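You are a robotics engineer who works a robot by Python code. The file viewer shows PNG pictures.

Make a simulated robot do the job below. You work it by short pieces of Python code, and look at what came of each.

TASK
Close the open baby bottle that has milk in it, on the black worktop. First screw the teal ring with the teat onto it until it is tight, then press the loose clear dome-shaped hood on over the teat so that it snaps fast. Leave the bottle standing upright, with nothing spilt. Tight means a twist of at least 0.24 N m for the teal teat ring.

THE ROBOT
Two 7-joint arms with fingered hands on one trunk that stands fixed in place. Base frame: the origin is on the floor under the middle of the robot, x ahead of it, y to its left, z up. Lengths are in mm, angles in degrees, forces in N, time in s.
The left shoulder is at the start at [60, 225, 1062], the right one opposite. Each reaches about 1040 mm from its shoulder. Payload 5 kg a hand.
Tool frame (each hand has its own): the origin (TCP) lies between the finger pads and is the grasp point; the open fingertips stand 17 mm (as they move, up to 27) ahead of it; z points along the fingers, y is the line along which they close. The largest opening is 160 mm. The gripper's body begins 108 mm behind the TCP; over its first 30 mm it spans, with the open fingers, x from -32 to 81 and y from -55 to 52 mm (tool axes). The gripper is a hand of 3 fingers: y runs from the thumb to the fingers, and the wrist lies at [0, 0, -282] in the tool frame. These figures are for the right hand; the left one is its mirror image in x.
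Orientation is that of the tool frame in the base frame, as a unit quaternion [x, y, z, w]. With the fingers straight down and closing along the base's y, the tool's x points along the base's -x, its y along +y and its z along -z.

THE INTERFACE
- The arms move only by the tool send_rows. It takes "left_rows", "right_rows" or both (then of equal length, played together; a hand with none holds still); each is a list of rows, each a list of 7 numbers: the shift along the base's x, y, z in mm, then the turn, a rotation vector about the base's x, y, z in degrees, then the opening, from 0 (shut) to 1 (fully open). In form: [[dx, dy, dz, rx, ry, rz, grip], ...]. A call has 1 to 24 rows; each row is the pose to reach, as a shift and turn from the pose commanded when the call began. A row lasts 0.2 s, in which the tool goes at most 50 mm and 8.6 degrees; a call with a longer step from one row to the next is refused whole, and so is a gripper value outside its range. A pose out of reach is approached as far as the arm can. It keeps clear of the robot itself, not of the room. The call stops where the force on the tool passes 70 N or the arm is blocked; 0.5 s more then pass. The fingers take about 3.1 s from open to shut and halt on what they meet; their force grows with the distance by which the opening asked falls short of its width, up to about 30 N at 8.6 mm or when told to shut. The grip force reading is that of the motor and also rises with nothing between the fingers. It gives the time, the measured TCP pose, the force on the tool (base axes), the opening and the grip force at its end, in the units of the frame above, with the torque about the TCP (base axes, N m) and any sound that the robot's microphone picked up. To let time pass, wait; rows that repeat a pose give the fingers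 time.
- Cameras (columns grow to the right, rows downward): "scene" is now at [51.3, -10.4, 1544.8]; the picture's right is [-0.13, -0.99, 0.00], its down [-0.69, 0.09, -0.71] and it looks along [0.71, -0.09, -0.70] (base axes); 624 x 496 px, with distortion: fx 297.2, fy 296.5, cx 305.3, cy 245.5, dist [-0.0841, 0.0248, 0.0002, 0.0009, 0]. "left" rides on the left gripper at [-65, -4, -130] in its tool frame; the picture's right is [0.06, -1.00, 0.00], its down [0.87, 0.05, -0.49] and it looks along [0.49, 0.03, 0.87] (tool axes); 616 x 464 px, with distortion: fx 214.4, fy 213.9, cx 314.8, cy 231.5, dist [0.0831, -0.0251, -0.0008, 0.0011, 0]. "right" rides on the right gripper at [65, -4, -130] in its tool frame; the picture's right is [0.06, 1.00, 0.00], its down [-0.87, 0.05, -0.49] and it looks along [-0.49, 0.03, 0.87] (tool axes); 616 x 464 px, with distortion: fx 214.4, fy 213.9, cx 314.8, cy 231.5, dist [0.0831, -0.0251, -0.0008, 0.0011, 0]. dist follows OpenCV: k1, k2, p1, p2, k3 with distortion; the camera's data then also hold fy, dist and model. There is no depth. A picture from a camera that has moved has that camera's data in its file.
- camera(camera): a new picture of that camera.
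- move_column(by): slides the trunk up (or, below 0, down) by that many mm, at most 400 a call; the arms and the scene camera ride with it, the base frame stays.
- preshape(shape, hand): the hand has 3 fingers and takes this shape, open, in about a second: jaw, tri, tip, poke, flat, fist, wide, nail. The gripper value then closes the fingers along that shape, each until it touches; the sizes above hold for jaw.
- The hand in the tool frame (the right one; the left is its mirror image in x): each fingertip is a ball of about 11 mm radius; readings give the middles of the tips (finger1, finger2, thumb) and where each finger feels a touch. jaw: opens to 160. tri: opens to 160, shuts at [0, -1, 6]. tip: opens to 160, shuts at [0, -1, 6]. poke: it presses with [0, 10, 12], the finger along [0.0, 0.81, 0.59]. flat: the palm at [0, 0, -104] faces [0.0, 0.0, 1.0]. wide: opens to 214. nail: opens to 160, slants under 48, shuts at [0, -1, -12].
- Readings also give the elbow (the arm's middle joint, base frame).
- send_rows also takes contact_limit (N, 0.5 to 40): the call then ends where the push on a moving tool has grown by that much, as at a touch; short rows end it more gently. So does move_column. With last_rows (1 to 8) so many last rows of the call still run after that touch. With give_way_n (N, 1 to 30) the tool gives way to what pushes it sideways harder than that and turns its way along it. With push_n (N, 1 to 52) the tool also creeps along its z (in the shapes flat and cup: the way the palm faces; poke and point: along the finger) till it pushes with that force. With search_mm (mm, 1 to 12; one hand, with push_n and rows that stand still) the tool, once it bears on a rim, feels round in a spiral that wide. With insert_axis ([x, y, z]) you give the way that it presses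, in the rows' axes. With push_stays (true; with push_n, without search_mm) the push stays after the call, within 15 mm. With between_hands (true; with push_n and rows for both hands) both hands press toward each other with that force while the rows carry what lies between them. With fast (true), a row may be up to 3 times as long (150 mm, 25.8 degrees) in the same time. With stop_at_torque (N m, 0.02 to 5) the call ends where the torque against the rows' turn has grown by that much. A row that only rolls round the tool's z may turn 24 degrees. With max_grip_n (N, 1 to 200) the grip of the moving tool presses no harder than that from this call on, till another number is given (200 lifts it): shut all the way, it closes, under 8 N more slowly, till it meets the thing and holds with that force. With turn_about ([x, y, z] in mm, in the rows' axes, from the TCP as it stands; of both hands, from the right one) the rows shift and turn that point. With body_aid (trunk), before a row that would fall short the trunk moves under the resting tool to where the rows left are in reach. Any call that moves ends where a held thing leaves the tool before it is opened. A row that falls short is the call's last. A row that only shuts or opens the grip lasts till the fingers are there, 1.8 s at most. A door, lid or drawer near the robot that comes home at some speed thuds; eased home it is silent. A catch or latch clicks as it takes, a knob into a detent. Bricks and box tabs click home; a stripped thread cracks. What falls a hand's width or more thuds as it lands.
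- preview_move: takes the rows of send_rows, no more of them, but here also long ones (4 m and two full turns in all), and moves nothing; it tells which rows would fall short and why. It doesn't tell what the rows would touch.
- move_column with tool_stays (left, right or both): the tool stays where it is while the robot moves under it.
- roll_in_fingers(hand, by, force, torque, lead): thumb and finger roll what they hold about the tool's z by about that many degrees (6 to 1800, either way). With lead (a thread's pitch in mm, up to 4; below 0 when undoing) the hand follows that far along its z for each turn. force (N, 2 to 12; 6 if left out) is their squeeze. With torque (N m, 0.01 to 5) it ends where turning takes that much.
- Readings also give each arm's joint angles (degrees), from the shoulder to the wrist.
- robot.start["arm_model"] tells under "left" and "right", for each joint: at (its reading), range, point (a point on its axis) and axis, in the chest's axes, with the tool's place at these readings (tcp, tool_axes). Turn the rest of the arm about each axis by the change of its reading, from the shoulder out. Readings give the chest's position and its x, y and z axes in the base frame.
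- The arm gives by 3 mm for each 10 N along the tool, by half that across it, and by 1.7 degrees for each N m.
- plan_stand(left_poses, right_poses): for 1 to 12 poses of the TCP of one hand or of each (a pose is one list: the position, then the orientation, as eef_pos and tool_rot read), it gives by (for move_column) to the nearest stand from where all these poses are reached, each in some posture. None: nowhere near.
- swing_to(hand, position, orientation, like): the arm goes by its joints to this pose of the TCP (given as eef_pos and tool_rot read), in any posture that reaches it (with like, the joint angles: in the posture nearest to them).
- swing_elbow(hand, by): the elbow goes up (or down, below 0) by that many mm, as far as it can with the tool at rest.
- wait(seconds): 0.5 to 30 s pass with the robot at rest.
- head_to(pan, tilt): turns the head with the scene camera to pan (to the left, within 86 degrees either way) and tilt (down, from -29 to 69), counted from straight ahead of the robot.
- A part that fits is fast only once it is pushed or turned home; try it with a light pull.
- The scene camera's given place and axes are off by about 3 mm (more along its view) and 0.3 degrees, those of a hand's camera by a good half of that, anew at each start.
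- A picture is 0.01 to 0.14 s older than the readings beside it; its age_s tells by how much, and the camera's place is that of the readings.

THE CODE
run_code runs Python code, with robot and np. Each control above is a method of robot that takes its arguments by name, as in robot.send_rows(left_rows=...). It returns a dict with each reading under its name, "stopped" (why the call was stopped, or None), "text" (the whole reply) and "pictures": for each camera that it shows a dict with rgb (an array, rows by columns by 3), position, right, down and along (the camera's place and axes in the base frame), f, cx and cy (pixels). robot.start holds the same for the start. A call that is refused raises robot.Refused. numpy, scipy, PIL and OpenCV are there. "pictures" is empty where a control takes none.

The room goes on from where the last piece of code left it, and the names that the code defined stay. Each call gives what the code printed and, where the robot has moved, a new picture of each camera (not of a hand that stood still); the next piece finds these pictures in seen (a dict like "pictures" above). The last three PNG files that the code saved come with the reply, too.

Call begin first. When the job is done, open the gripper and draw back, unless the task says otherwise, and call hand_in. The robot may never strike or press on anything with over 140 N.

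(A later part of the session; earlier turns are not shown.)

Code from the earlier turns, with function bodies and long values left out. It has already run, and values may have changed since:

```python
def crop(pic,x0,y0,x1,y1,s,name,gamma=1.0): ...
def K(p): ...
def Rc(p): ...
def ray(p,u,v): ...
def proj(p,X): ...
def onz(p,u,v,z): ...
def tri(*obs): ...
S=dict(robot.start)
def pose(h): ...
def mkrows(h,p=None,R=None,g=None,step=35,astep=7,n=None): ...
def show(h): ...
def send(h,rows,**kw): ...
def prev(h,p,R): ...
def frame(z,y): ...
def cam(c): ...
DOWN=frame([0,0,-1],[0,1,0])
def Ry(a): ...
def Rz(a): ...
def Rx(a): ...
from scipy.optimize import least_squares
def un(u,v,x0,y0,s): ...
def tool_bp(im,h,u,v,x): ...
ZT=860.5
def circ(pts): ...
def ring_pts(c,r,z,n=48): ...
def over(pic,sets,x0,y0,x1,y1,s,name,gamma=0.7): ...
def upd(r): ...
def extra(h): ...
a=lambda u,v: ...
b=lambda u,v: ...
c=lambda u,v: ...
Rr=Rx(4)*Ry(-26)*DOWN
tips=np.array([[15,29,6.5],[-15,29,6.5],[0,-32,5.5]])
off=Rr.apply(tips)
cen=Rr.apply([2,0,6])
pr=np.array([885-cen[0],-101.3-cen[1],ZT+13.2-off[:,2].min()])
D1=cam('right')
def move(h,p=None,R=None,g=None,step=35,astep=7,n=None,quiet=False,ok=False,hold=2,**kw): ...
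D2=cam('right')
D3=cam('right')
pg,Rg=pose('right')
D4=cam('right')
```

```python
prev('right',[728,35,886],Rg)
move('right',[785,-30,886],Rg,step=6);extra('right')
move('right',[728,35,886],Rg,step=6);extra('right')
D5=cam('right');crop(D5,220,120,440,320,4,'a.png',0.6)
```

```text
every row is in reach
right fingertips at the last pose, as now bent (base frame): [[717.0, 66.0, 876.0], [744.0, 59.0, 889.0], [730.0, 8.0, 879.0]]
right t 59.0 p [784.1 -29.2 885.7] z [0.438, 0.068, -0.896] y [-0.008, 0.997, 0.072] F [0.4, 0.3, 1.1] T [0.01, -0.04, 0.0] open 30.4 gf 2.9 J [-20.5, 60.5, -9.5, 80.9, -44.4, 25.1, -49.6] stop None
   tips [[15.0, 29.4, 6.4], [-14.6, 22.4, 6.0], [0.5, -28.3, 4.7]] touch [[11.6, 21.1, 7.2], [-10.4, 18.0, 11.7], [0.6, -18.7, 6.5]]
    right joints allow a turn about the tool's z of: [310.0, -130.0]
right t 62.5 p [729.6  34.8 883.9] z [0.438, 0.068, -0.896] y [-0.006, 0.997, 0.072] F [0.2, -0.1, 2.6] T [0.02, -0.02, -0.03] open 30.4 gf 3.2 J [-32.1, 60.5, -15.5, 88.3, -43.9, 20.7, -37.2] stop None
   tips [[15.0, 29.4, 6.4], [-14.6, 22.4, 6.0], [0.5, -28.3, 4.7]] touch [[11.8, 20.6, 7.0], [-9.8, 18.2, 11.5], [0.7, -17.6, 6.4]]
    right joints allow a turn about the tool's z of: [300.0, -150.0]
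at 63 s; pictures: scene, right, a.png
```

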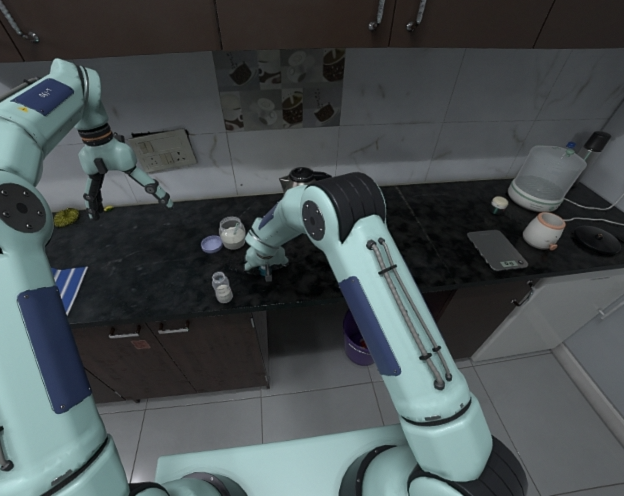

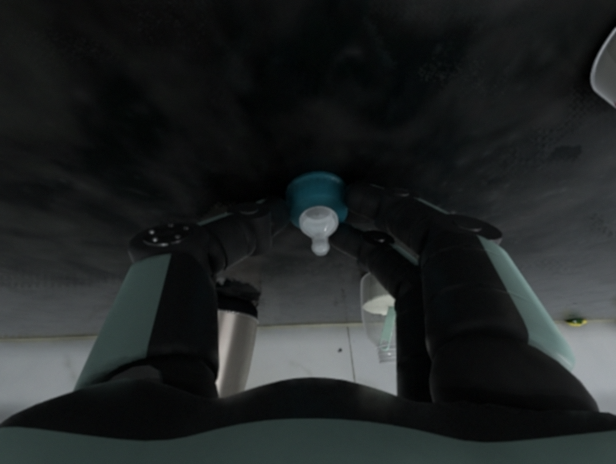

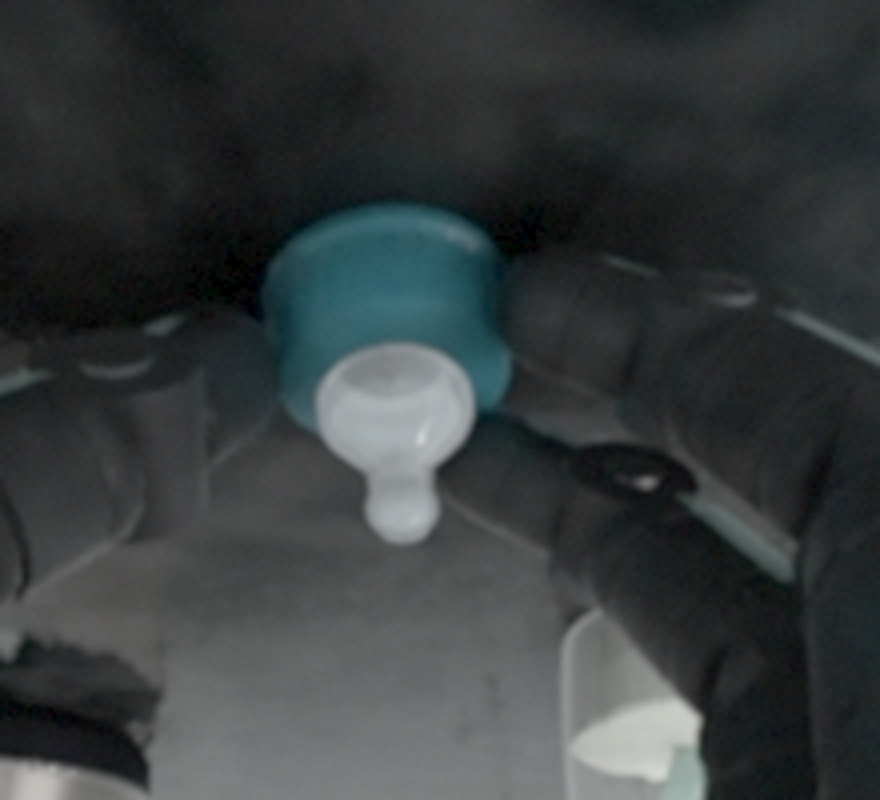

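```python
send('right',[[0,0,0,0,0,0,0.4]]*2);show('right')
p,R=pose('right')
move('right',p+[-10,0,60],R,step=12)
D6=cam('right')
move('right',[720,-120,1010],DOWN)
FL=Rz(180)*DOWN
print(S['text'].split('\n')[-8:])
```

```text
right t 64.3 p [729.7  36.  884.3] z [0.438, 0.066, -0.896] y [-0.008, 0.998, 0.07] F [0.1, -0.5, 0.2] T [-0.01, -0.03, 0.02] open 64.7 gf 0.1 J [-32.0, 60.6, -15.4, 88.2, -43.9, 20.8, -37.4] stop None
right t 66.0 p [717.3  34.9 945.6] z [0.438, 0.066, -0.896] y [-0.008, 0.998, 0.07] F [-0.4, 0.3, -0.1] T [0.02, -0.01, 0.02] open 64.7 gf 0.0 J [-33.1, 53.5, -13.4, 90.7, -44.2, 26.8, -41.3] stop None
right t 67.6 p [ 719.8 -117.7 1009.7] z [0.0, 0.004, -1.0] y [0.006, 1.0, 0.004] F [1.5, -0.1, 1.6] T [0.0, -0.04, -0.02] open 64.7 gf 0.0 J [-13.5, 53.0, -2.2, 64.0, -42.1, 81.1, -92.8] stop None
['right_fingertips: [[15.7, 43.1, 5.8], [-14.6, 42.6, 5.6], [0.1, -43.2, 5.1]]', 'right_joint angles: [-13.5, 53.0, -2.2, 64.0, -42.1, 81.1, -92.8]', 'right_elbow: [396.9, -221.8, 1388.7]', "right joints allow a turn about the tool's z of: [350.0, -80.0]", 'trunk travel left (down, up): [-550.0, 40.0]', 'chest position: [0.3, 0.2, 1162.2]', 'chest axes: [[1.0, 0.0, 0.0], [0.0, 1.0, -0.0003], [0.0, 0.0003, 1.0]]', 'head pan, tilt: [-7.4, 44.4]']
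at 68 s; pictures: scene, right
```

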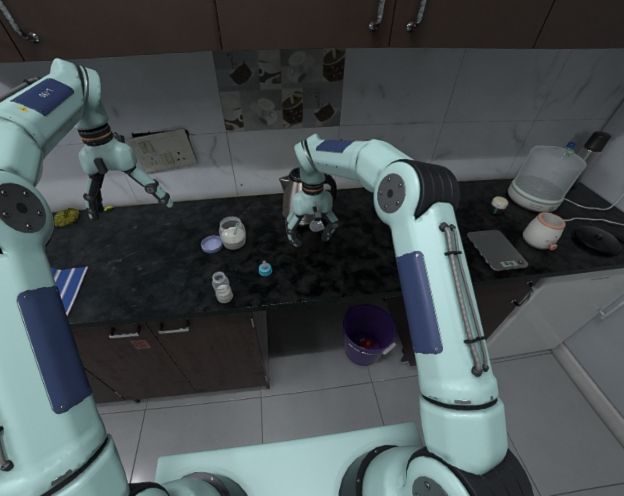

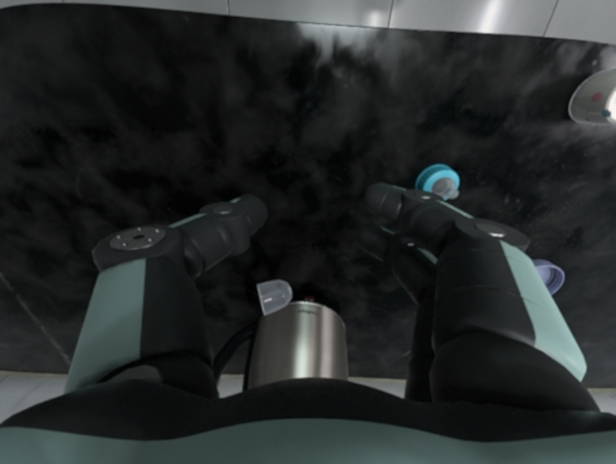

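```python
move('right',[720,-140,1010],Rz(-90)*DOWN,astep=15)
move('right',[720,-160,1010],Rz(-179.9)*DOWN,astep=15)
Rf=Ry(-40)*FL
move('right',[860,-170,975],Rf,g=0.55)
E1=cam('right');crop(E1,240,90,400,230,6,'a.png',0.7)
```

```text
Traceback (most recent call last):
  File "code22", line 2, in <module>
    move('right',[720,-140,1010],Rz(-90)*DOWN,astep=15)
    ~~~~^^^^^^^^^^^^^^^^^^^^^^^^^^^^^^^^^^^^^^^^^^^^^^^
  File "code18", line 7, in move
    r=send(h,rows,**kw)
  File "code3", line 21, in send
    r=upd(robot.send_rows(**{h+'_rows':rows},**kw)); G[h]=rows[-1][6]; return r
          ~~~~~~~~~~~~~~~^^^^^^^^^^^^^^^^^^^^^^^^^
Refused: row 1 steps farther than a row can; nothing moved
at 68 s; pictures: scene
```

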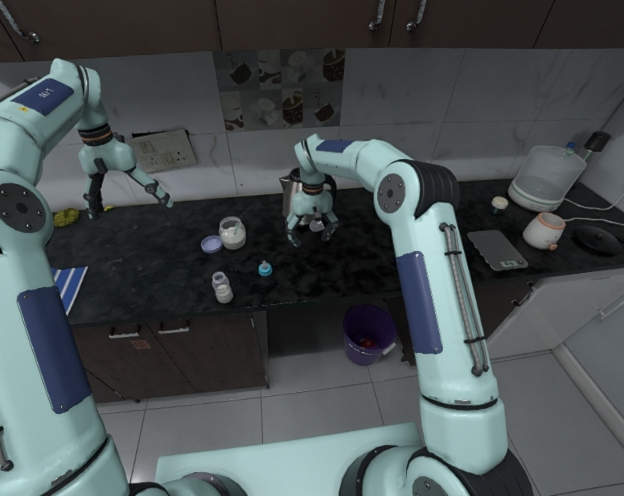

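```python
move('right',[720,-140,1010],Rz(-90)*DOWN,astep=8,hold=0)
move('right',[720,-160,1010],Rz(-179.9)*DOWN,astep=8,hold=0)
Rf=Ry(-40)*FL
move('right',[860,-170,975],Rf,g=0.55)
E1=cam('right');crop(E1,240,90,400,230,6,'a.png',0.7)
```

```text
right t 70.3 p [ 722.1 -141.3 1010. ] z [-0.001, 0.001, -1.0] y [1.0, 0.003, -0.001] F [-0.5, -0.4, 0.2] T [-0.02, -0.03, 0.01] open 64.7 gf 0.0 J [-20.2, 53.1, -19.4, 64.8, -27.0, 78.7, -12.6] stop None
right t 73.0 p [ 719.1 -161.6 1009.7] z [-0.002, 0.002, -1.0] y [-0.004, -1.0, -0.002] F [-0.1, -0.4, -0.4] T [0.03, 0.03, 0.04] open 64.7 gf 0.0 J [-29.1, 56.8, -41.6, 66.2, -7.4, 79.2, 64.4] stop None
right t 74.7 p [ 863.1 -168.3  976.1] z [0.641, -0.005, -0.767] y [-0.0, -1.0, 0.006] F [0.3, -0.2, -0.1] T [-0.02, 0.0, -0.02] open 87.2 gf 0.1 J [-26.4, 56.8, -35.0, 81.0, 16.3, 11.8, 77.0] stop None
at 75 s; pictures: scene, right, a.png
```

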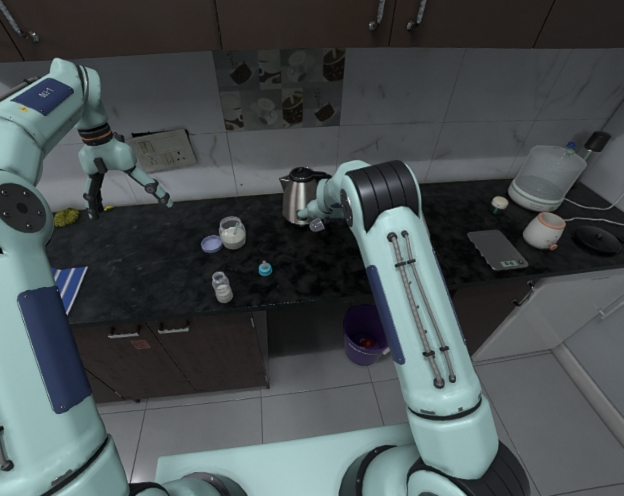

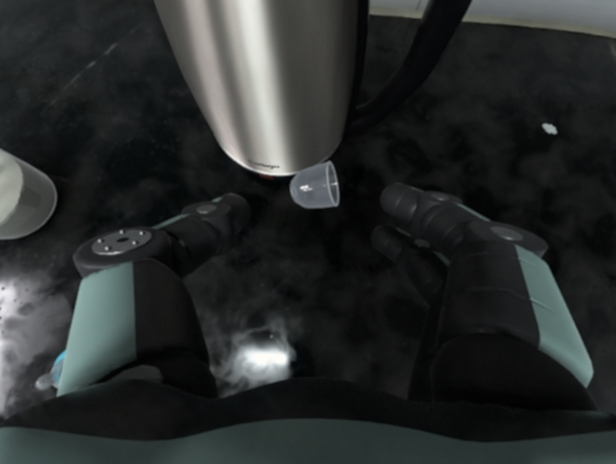

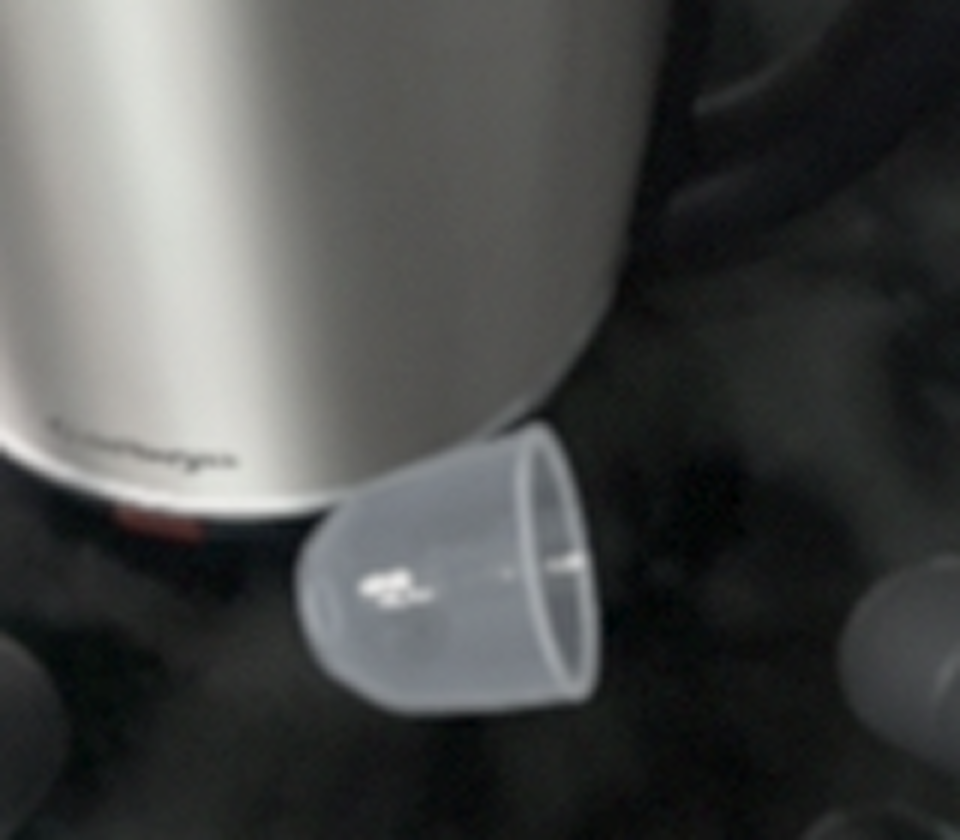

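```python
e=lambda u,v:(E1,*un(u,v,240,90,6))
print('mouth',tri(a(155,458),b(285,466),c(148,310),e(557,562)))
print('dome',tri(a(420,385),b(505,405),c(515,283),e(312,612)))
print(onz(*e(557,562),885),onz(*e(312,612),880))
# fit mouth circle
rim=[e(*q) for q in ((535,422),(560,445),(585,540),(597,640),(583,700),(555,685),(530,600),(515,490))]+[b(*q) for q in ((246,355),(255,440),(285,530),(318,576),(325,550),(305,460),(275,385))]+[c(*q) for q in ((145,178),(112,240),(104,310),(120,400),(152,443),(190,390),(198,310),(185,220))]
def fitcirc(obs,c0,n0,r0,fixr=False):
    rs=[ray(*o) for o in obs]; n0=np.array(n0,float);n0/=np.linalg.norm(n0)
    u=np.cross(n0,[0.3,0.5,0.81]);u/=np.linalg.norm(u);v=np.cross(n0,u)
    t=np.linspace(0,2*np.pi,720)
    def f(x):
        n=n0+x[3]*u+x[4]*v;n/=np.linalg.norm(n);uu=np.cross(v,n);uu/=np.linalg.norm(uu);vv=np.cross(n,uu)
        r=r0 if fixr else x[5]
        C=x[:3]+r*(np.cos(t)[:,None]*uu+np.sin(t)[:,None]*vv)
        return np.array([np.linalg.norm(np.cross(C-o,d),axis=1).min() for o,d in rs])
    s=least_squares(f,[*c0,0,0,r0],x_scale=[1,1,1,.05,.05,1],diff_step=None);x=s.x
    n=n0+x[3]*u+x[4]*v;n/=np.linalg.norm(n)
    return x[:3],np.round(n,3).tolist(),round(x[5],1),round(float(np.sqrt(np.mean(s.fun**2))),2)
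print(fitcirc(rim,(928,-192,885),(-.2,1,-.1),24))
```

```text
mouth (array([ 928.4, -192. ,  889.9]), [np.float64(1.2772223823051845), np.float64(1.3747477424238232), np.float64(1.9896703338794597), np.float64(2.3152296452292367)])
dome (array([ 922.3, -144.1,  874. ]), [np.float64(1.9943719017549661), np.float64(1.9985705065983415), np.float64(3.015621788694302), np.float64(1.2547266357441282)])
[ 931.3 -190.3  885. ] [ 919.9 -143.4  880. ]
(array([ 927.7, -190.2,  885.7]), [-0.202, 0.978, -0.043], np.float64(27.7), 2.9)
at 75 s; pictures: none, as the robot has not moved
```

```python
M=np.array([929,-191,885.]);Dm=np.array([920,-144,880.]);ax=(Dm-M)/np.linalg.norm(Dm-M)
z0=(Rz(11)*Ry(-40)).apply([0,0,-1]); z0-=ax*(z0@ax); z0/=np.linalg.norm(z0)
Rp=frame(z0,-ax)
mid=((M-9*ax)+(Dm+11*ax))/2
pp=mid-6*z0
print(pp,z0,pp+Rp.apply([[15,43,6],[-15,43,6],[0,-43,6]]))
move('right',pp+[-25,-5,45],Rp,g=0.41,step=15)
E2=cam('right');crop(E2,230,100,410,260,5,'a.png',0.7)
print(proj(E2,[M,Dm]))
over(E2,[[M],[Dm],ring_pts((1010,-124),76,883,120)],230,100,410,260,5,'a.png')
```

```text
[ 920.4 -166.8  887. ] [ 0.6  0.  -0.8] [[ 943.4 -205.4  896.5]
 [ 921.3 -211.7  877.2]
 [ 916.3 -124.5  877.9]]
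right t 76.3 p [ 892.2 -173.1  932. ] z [0.649, 0.052, -0.759] y [0.191, -0.977, 0.097] F [0.6, 0.0, 0.7] T [-0.03, -0.03, -0.02] open 65.6 gf 0.1 J [-16.6, 60.7, -25.2, 73.9, 10.7, 10.1, 66.2] stop None
[[333.7 201.2]
 [282.4 198.1]]
at 76 s; pictures: scene, right, a.png
```

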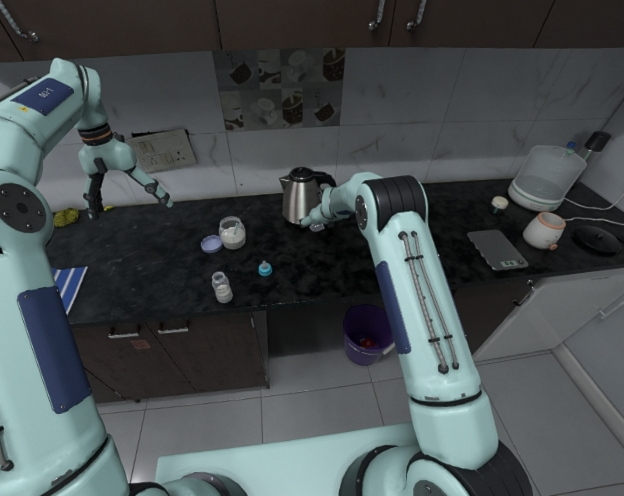

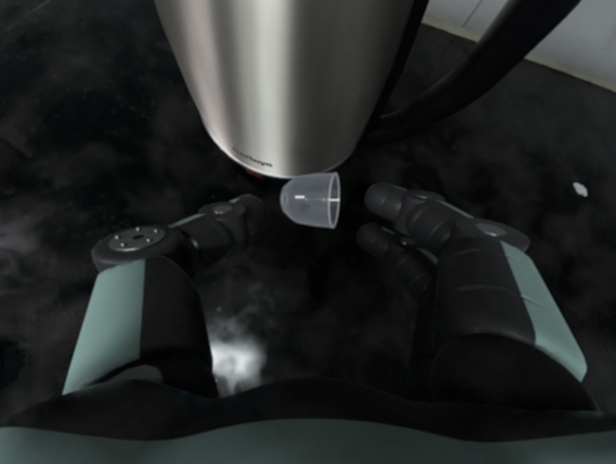

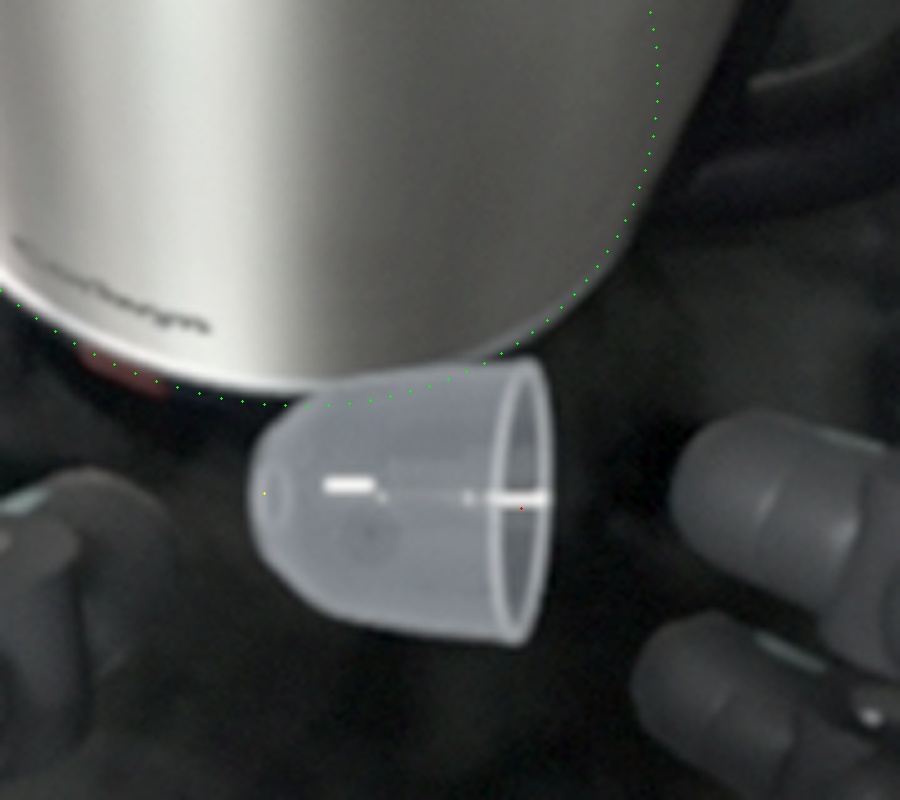

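```python
move('right',pp+[-10,-2,14],Rp,step=10)
move('right',pp+[0.5,0,0],Rp,step=3,contact_limit=2.5)
E3=cam('right');crop(E3,220,140,440,320,4,'a.png',0.6)
```

```text
right t 77.6 p [ 910.7 -169.2  900.1] z [0.649, 0.042, -0.76] y [0.186, -0.977, 0.105] F [0.1, 0.0, 0.2] T [-0.03, -0.01, -0.01] open 65.6 gf 0.0 J [-15.1, 66.3, -25.5, 67.5, 11.1, 11.2, 66.4] stop None
right t 79.4 p [ 922.  -166.1  887.7] z [0.649, 0.042, -0.76] y [0.188, -0.977, 0.106] F [0.4, -0.3, 0.2] T [-0.02, 0.03, -0.03] open 65.6 gf 0.0 J [-14.5, 69.0, -25.8, 63.6, 11.1, 12.6, 66.5] stop None
at 79 s; pictures: scene, right, a.png
```

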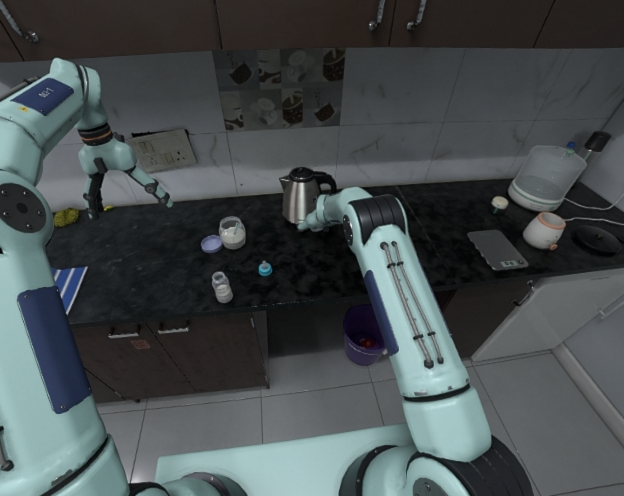

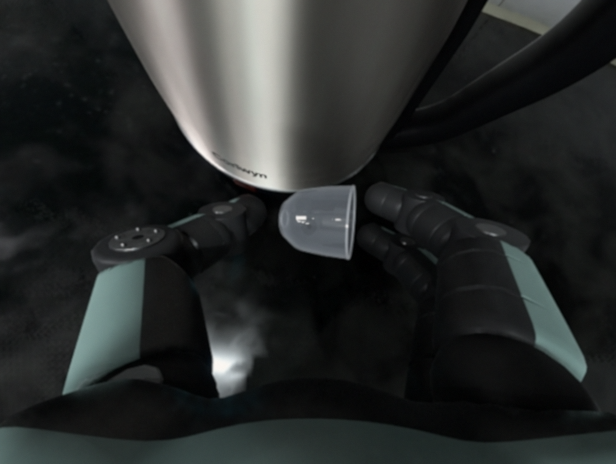

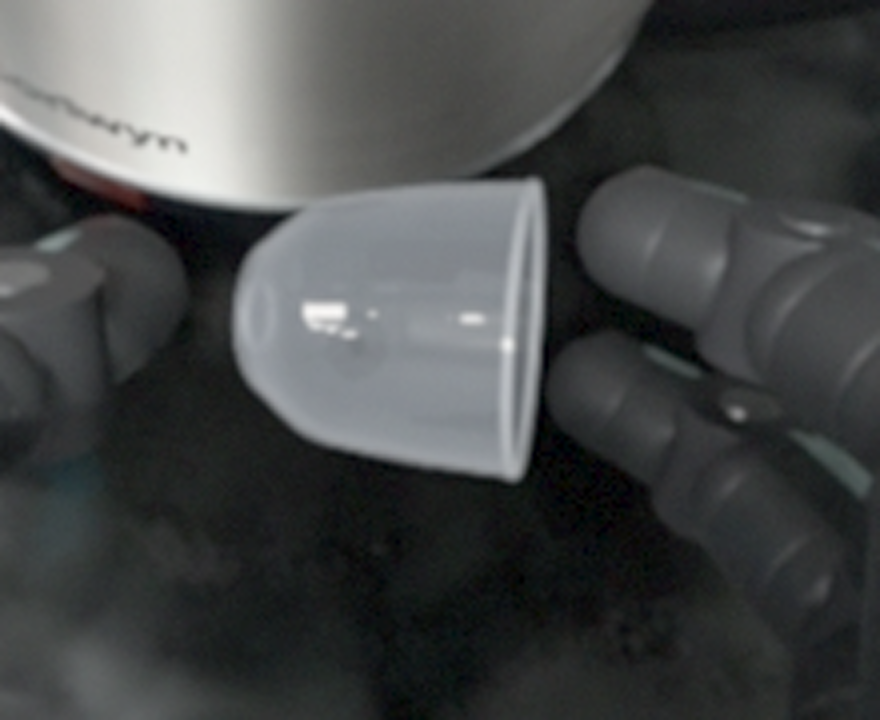

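```python
send('right',[[-2.8,-0.5,-0.3,0,0,0,0.41]]*3)
send('right',[[0,0,0,0,0,0,0]]*3,max_grip_n=3);show('right');extra('right')
E4=cam('right');crop(E4,220,140,440,320,4,'a.png',0.6)
```

```text
right t 81.5 p [ 919.9 -166.   888.3] z [0.649, 0.042, -0.76] y [0.186, -0.977, 0.105] F [0.1, 0.3, 0.2] T [-0.02, 0.04, -0.01] open 46.8 gf 2.7 J [-14.6, 68.6, -25.6, 64.6, 11.3, 11.8, 66.6] stop None
   tips [[15.0, 34.2, 6.0], [-14.8, 34.0, 5.6], [0.4, -35.6, 4.8]] touch [[19.8, 26.1, 10.1], [-20.4, 25.8, 10.3], [-0.2, -24.0, 1.9]]
    right joints allow a turn about the tool's z of: [150.0, -300.0]
at 82 s; pictures: scene, right, a.png
```

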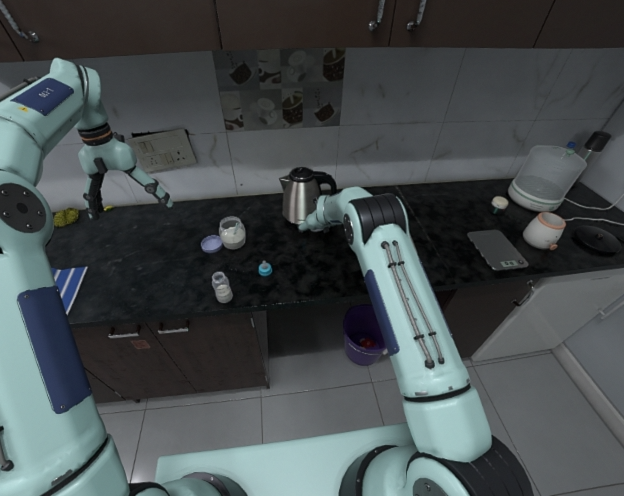

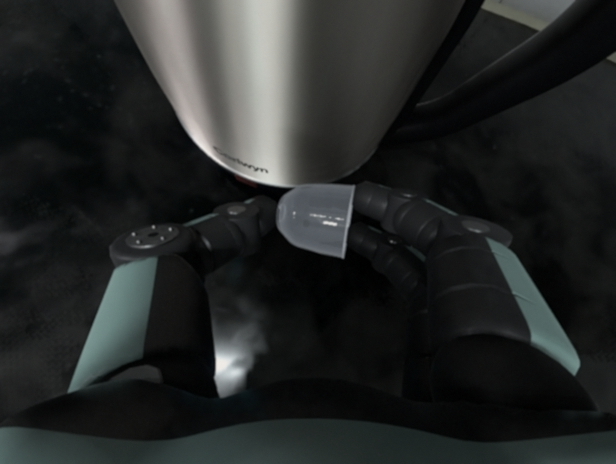

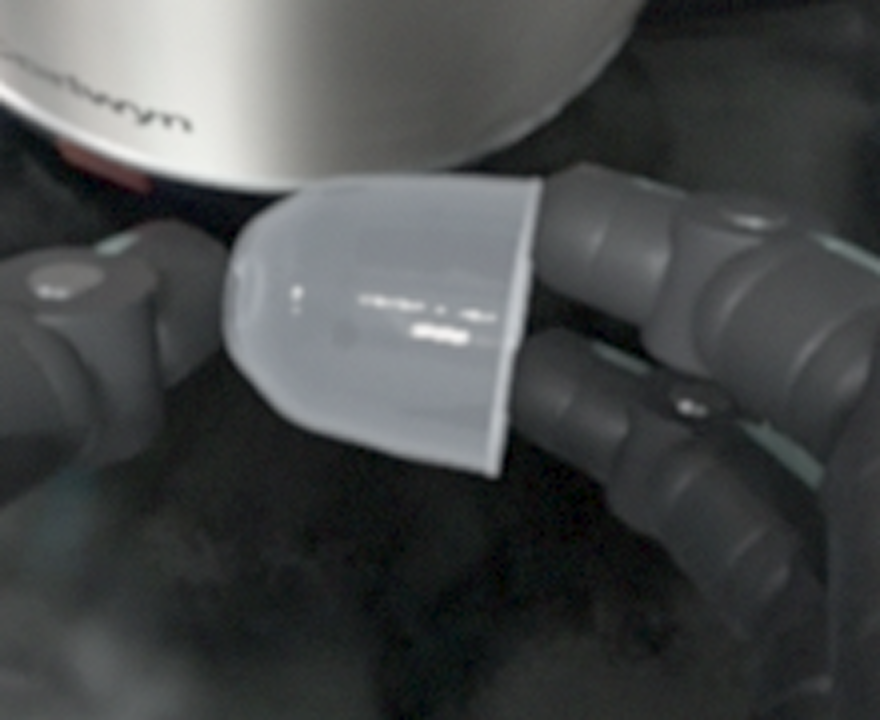

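```python
pg,Rg=pose('right')
move('right',pg+[-30,-8,1.5],Rg,step=4);extra('right')
move('right',[830,-175,pg[2]+1.5],Rg,step=5);extra('right')
E5=cam('right');crop(E5,220,140,440,320,4,'a.png',0.6)
prev('right',[770,-150,pg[2]+1.5],Rz(70)*Rg)
```

```text
right t 83.7 p [ 888.3 -174.7  889.7] z [0.649, 0.042, -0.76] y [0.186, -0.977, 0.105] F [-0.5, 0.9, -0.2] T [0.01, -0.03, 0.02] open 46.9 gf 2.9 J [-14.7, 63.8, -23.8, 74.4, 12.2, 5.4, 66.4] stop None
   tips [[15.0, 34.2, 6.0], [-14.8, 34.0, 5.6], [0.4, -35.6, 4.8]] touch [[18.9, 26.7, 10.2], [-19.7, 26.2, 10.1], [-0.9, -24.3, 2.0]]
    right joints allow a turn about the tool's z of: [160.0, -310.0]
right t 86.6 p [ 829.3 -175.   887.4] z [0.649, 0.042, -0.76] y [0.186, -0.977, 0.105] F [0.8, -1.0, -0.6] T [0.01, 0.01, 0.0] open 46.9 gf 3.0 J [-16.0, 57.5, -22.1, 89.7, 14.5, -5.2, 67.7] stop None
   tips [[15.0, 34.2, 6.0], [-14.8, 34.0, 5.6], [0.4, -35.6, 4.8]] touch [[19.5, 25.8, 10.0], [-20.3, 26.0, 10.5], [0.1, -24.8, 2.2]]
    right joints allow a turn about the tool's z of: [180.0, -360.0]
every row is in reach
right fingertips at the last pose, as now bent (base frame): [[806.0, -140.0, 900.0], [804.0, -163.0, 881.0], [737.0, -141.0, 884.0]]
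at 87 s; pictures: scene, right, a.png
```

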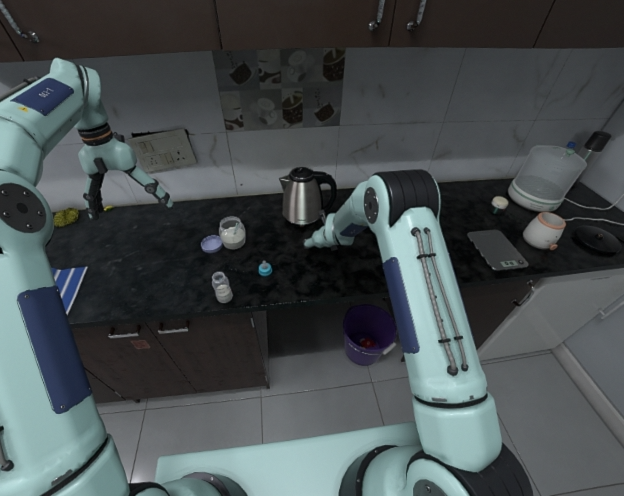

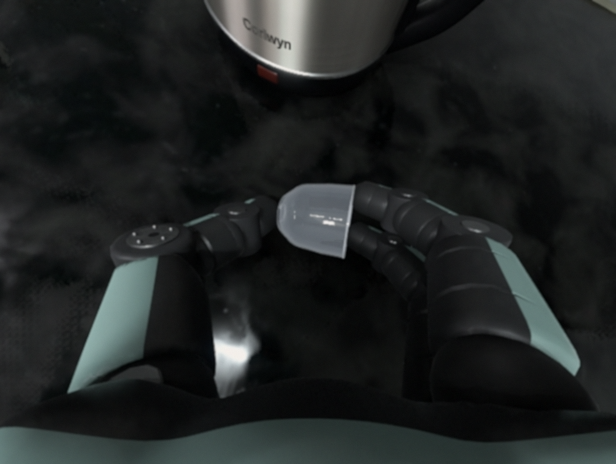

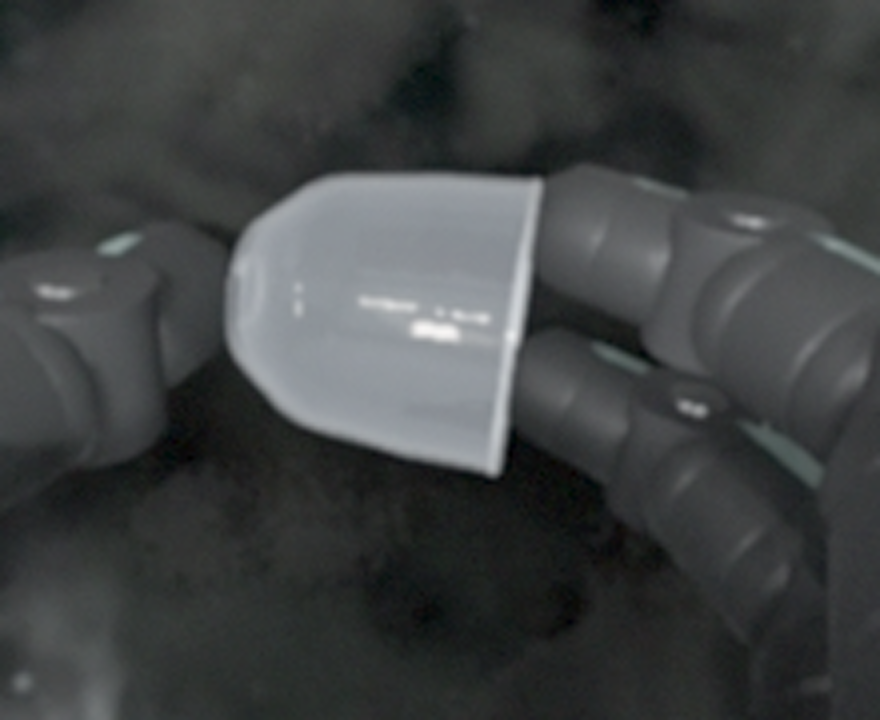

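```python
move('right',[800,-160,pg[2]+4],Rz(38)*Rg,step=5,astep=3);extra('right')
move('right',[770,-150,pg[2]+4],Rz(75)*Rg,step=5,astep=3);extra('right')
move('right',[770,-150,pg[2]-4],Rz(75)*Rg,step=1,contact_limit=1.2,ok=True);extra('right')
E6=cam('right');crop(E6,220,140,440,320,4,'a.png',0.6)
```

```text
right t 89.8 p [ 801.  -160.1  893.7] z [0.486, 0.434, -0.759] y [0.752, -0.65, 0.11] F [-0.2, 0.8, -0.2] T [0.02, 0.0, -0.01] open 46.6 gf 3.1 J [20.5, 55.5, 21.7, 85.1, -18.7, 16.6, 30.2] stop None
   tips [[15.0, 34.2, 6.0], [-14.8, 34.0, 5.6], [0.4, -35.6, 4.8]] touch [[19.0, 26.4, 9.5], [-19.9, 25.8, 9.7], [-0.2, -24.1, 4.1]]
    right joints allow a turn about the tool's z of: [210.0, -240.0]
right t 92.8 p [ 768.  -149.2  891.9] z [0.129, 0.636, -0.761] y [0.992, -0.08, 0.101] F [-0.3, 0.1, -0.6] T [0.04, -0.02, 0.01] open 46.3 gf 2.9 J [27.1, 66.8, 37.0, 63.7, -32.7, 60.5, -17.0] stop None
   tips [[15.0, 34.2, 6.0], [-14.8, 34.0, 5.6], [0.4, -35.6, 4.8]] touch [[18.9, 25.2, 10.4], [-19.6, 26.3, 8.9], [1.0, -25.3, 3.5]]
    right joints allow a turn about the tool's z of: [240.0, -170.0]
right t 95.0 p [ 772.6 -149.1  887. ] z [0.125, 0.635, -0.762] y [0.992, -0.072, 0.103] F [-0.3, -0.2, 1.4] T [-0.02, 0.0, -0.01] open 46.5 gf 2.9 J [26.9, 67.8, 36.8, 62.3, -32.9, 61.4, -18.2] stop stopped in row 9 (right hand): the force on the tool changed by as much as was asked; the commanded pose now lies on the row's line, as far along as the tool got
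   tips [[15.0, 34.2, 6.0], [-14.8, 34.0, 5.6], [0.4, -35.6, 4.8]] touch [[18.8, 26.4, 10.5], [-20.5, 25.7, 9.3], [-0.5, -24.9, 3.5]]
    right joints allow a turn about the tool's z of: [240.0, -160.0]
at 95 s; pictures: scene, right, a.png
```

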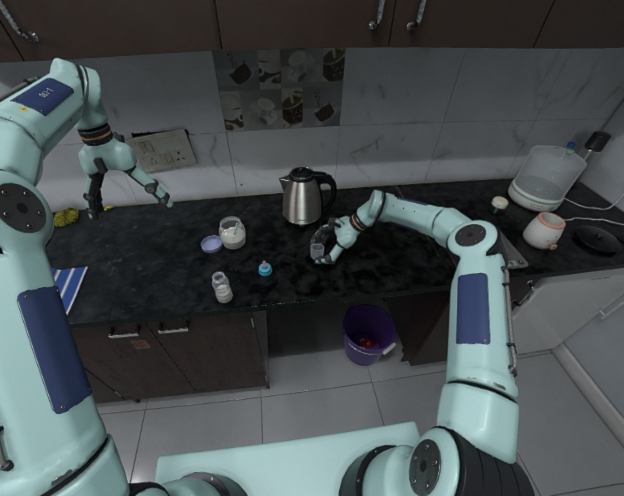

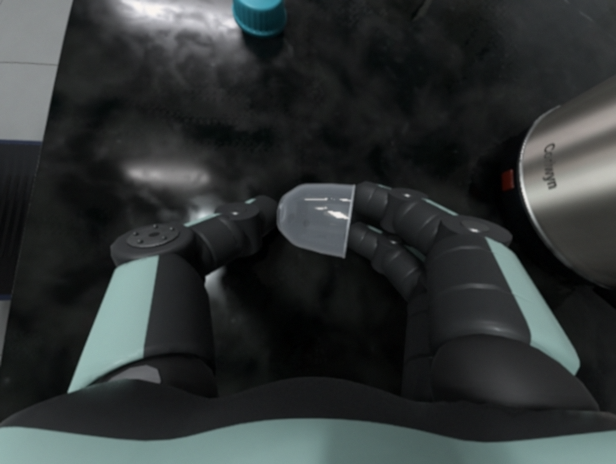

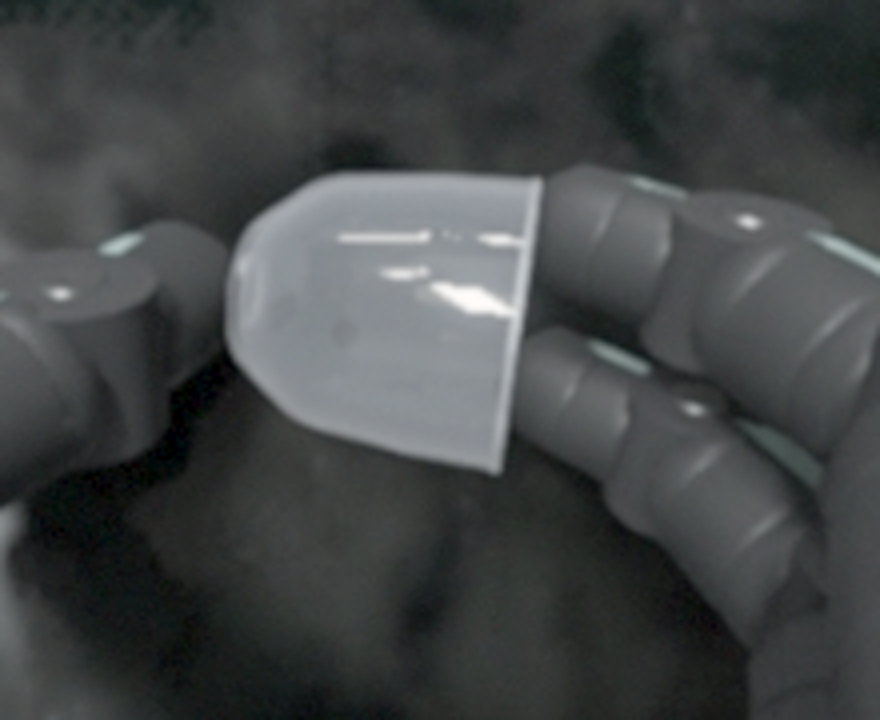

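```python
send('right',[[0,0,0.3,0,0,0,0.315]]*5);extra('right')
upd(robot.wait(seconds=1))
send('right',[[0,0,0,0,0,0,g] for g in (0.34,0.36,0.38,0.40,0.42,0.42,0.42)]);show('right');extra('right')
E7=cam('right');crop(E7,220,140,440,320,4,'a.png',0.6)
upd(robot.wait(seconds=1.5))
E8=cam('right');crop(E8,220,140,440,320,4,'b.png',0.6)
```

```text
tips [[14.0, 34.8, 7.3], [-15.5, 35.5, 6.1], [-0.6, -37.4, 5.3]] touch None
    right joints allow a turn about the tool's z of: [240.0, -160.0]
right t 99.8 p [ 771.6 -151.4  886.1] z [0.125, 0.635, -0.762] y [0.992, -0.072, 0.103] F [0.6, 0.2, -0.7] T [0.03, 0.03, 0.01] open 66.3 gf 0.0 J [26.9, 67.7, 36.8, 62.2, -32.9, 61.5, -18.2] stop None
   tips [[15.0, 43.8, 6.4], [-15.0, 43.3, 5.8], [-0.2, -45.3, 4.7]] touch None
    right joints allow a turn about the tool's z of: [240.0, -160.0]
at 101 s; pictures: scene, right, a.png, b.png
```

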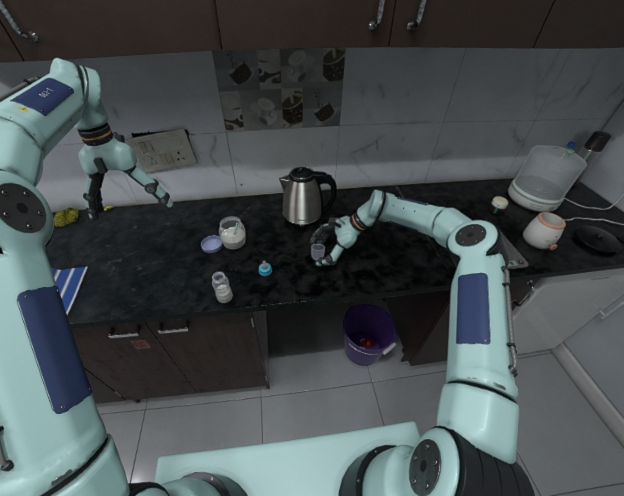

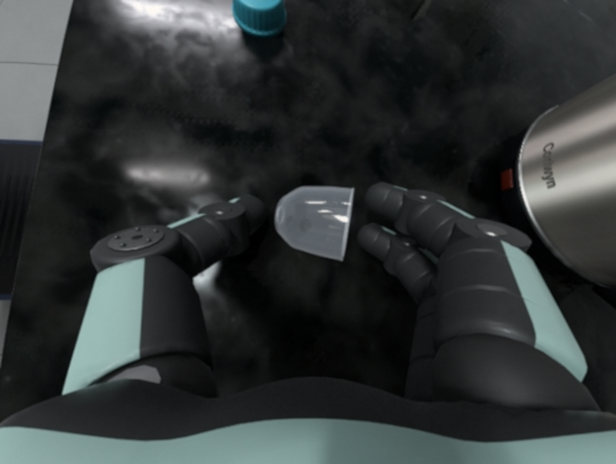

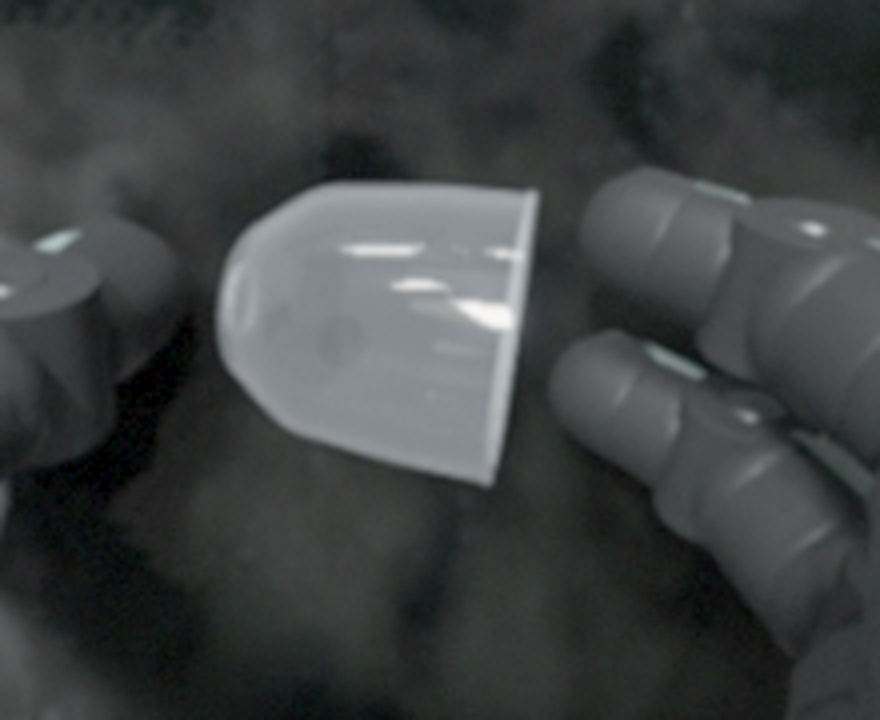

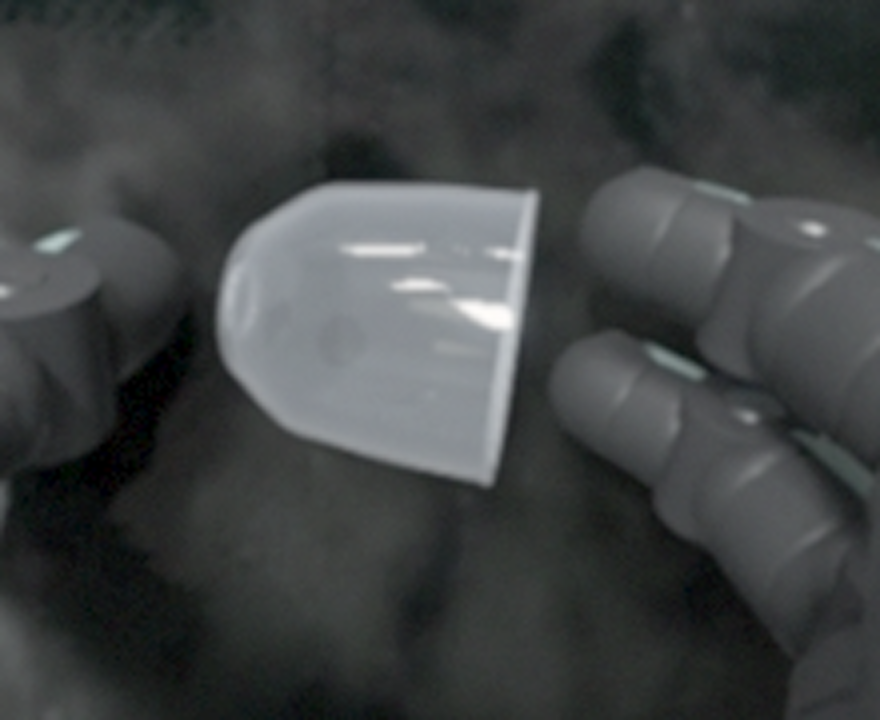

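```python
p,R=pose('right')
move('right',p+[0,-25,60],R,step=12)
move('right',[760,-150,970],Ry(-40)*FL,astep=7)
E9=cam('right')
Rl=Rz(-4)*Ry(-70)*FL
prev('right',[715,-145,915],Rl)
move('right',[715,-145,925],Rl,astep=5)
E10=cam('right');crop(E10,230,60,410,240,5,'a.png',0.7);crop(E9,230,130,410,310,5,'b.png',0.7)
```

```text
right t 103.0 p [ 771.4 -175.1  948.2] z [0.125, 0.635, -0.762] y [0.992, -0.072, 0.103] F [0.0, 0.6, -0.8] T [0.01, 0.0, -0.02] open 66.2 gf 0.0 J [27.2, 62.3, 37.1, 61.8, -32.4, 67.7, -19.9] stop None
right t 106.4 p [ 760.6 -148.8  970.2] z [0.64, 0.003, -0.769] y [0.003, -1.0, -0.001] F [-0.7, -0.1, 0.7] T [-0.01, 0.0, 0.01] open 66.3 gf 0.1 J [-33.3, 47.7, -34.1, 104.4, 25.7, -4.1, 75.5] stop None
every row is in reach
right fingertips at the last pose, as now bent (base frame): [[722.0, -191.0, 926.0], [712.0, -191.0, 898.0], [723.0, -102.0, 913.0]]
right t 108.6 p [ 716.  -145.3  923.6] z [0.938, -0.07, -0.34] y [-0.075, -0.997, -0.001] F [0.4, -0.1, 0.3] T [0.03, 0.01, -0.01] open 66.3 gf 0.0 J [-27.1, 60.7, -23.0, 123.5, 41.4, -79.4, 112.1] stop None
at 109 s; pictures: scene, right, a.png, b.png
```

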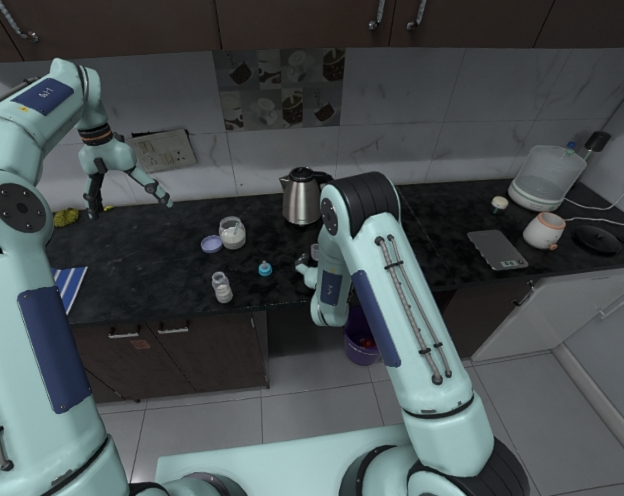

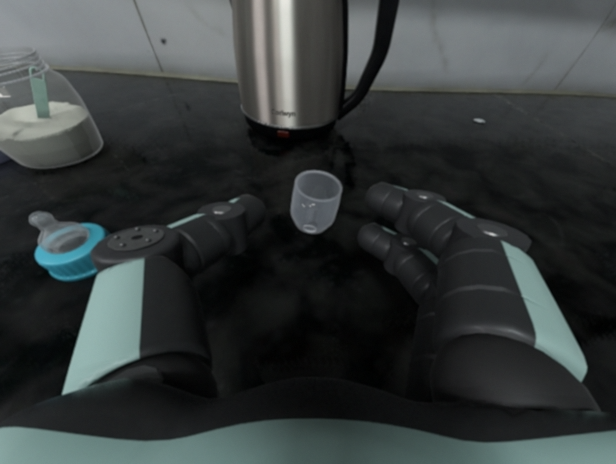

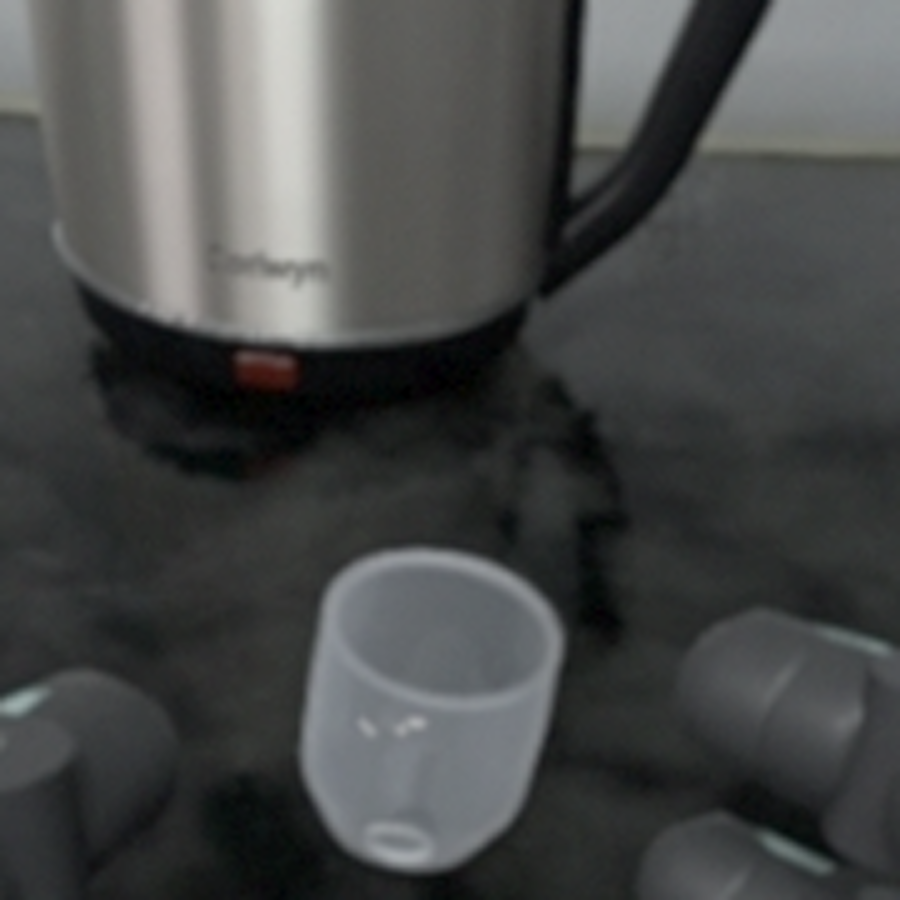

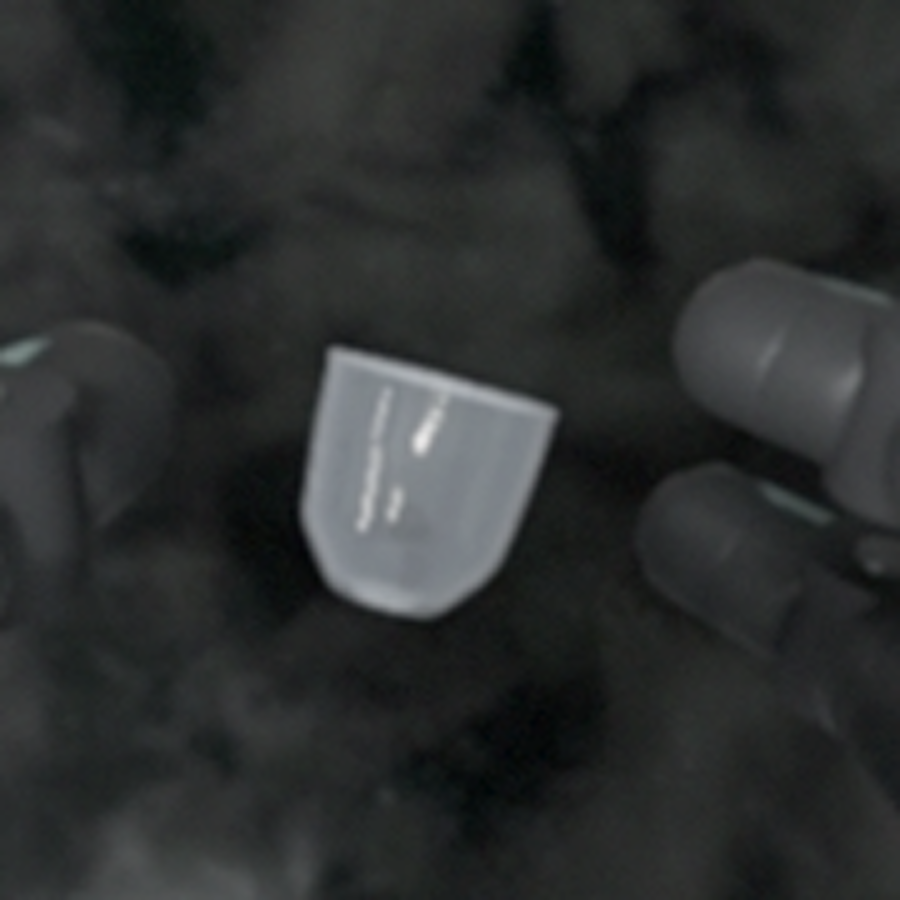

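```python
f8=lambda u,v:(E8,*un(u,v,220,140,4));f9=lambda u,v:(E9,*un(u,v,230,130,5));f10=lambda u,v:(E10,*un(u,v,230,60,5))
Mm=tri(f8(512,338),f9(444,380),f10(443,628));print(Mm)
Dd=tri(f8(235,298),f9(398,605),f10(398,843));print(Dd)
print(onz(*f9(330,346),885),onz(*f9(560,412),885),onz(*f9(300,515),882),onz(*f9(500,570),882))
d=Mm[0]-Dd[0];print(np.degrees(np.arctan2(d[1],d[0])),np.linalg.norm(d))
```

```text
(array([ 793.8, -154.5,  895. ]), [np.float64(1.2161120292778167), np.float64(1.338031662159708), np.float64(0.4590347255595897)])
(array([ 747.5, -145.5,  881.2]), [np.float64(1.1593588727022088), np.float64(2.089822483869958), np.float64(1.0335610766401289)])
[ 804.5 -129.2  885. ] [ 792.5 -180.7  885. ] [ 766.8 -125.   882. ] [ 757.1 -169.1  882. ]
-11.067530765753489 49.1461803201918
at 109 s; pictures: none, as the robot has not moved
```

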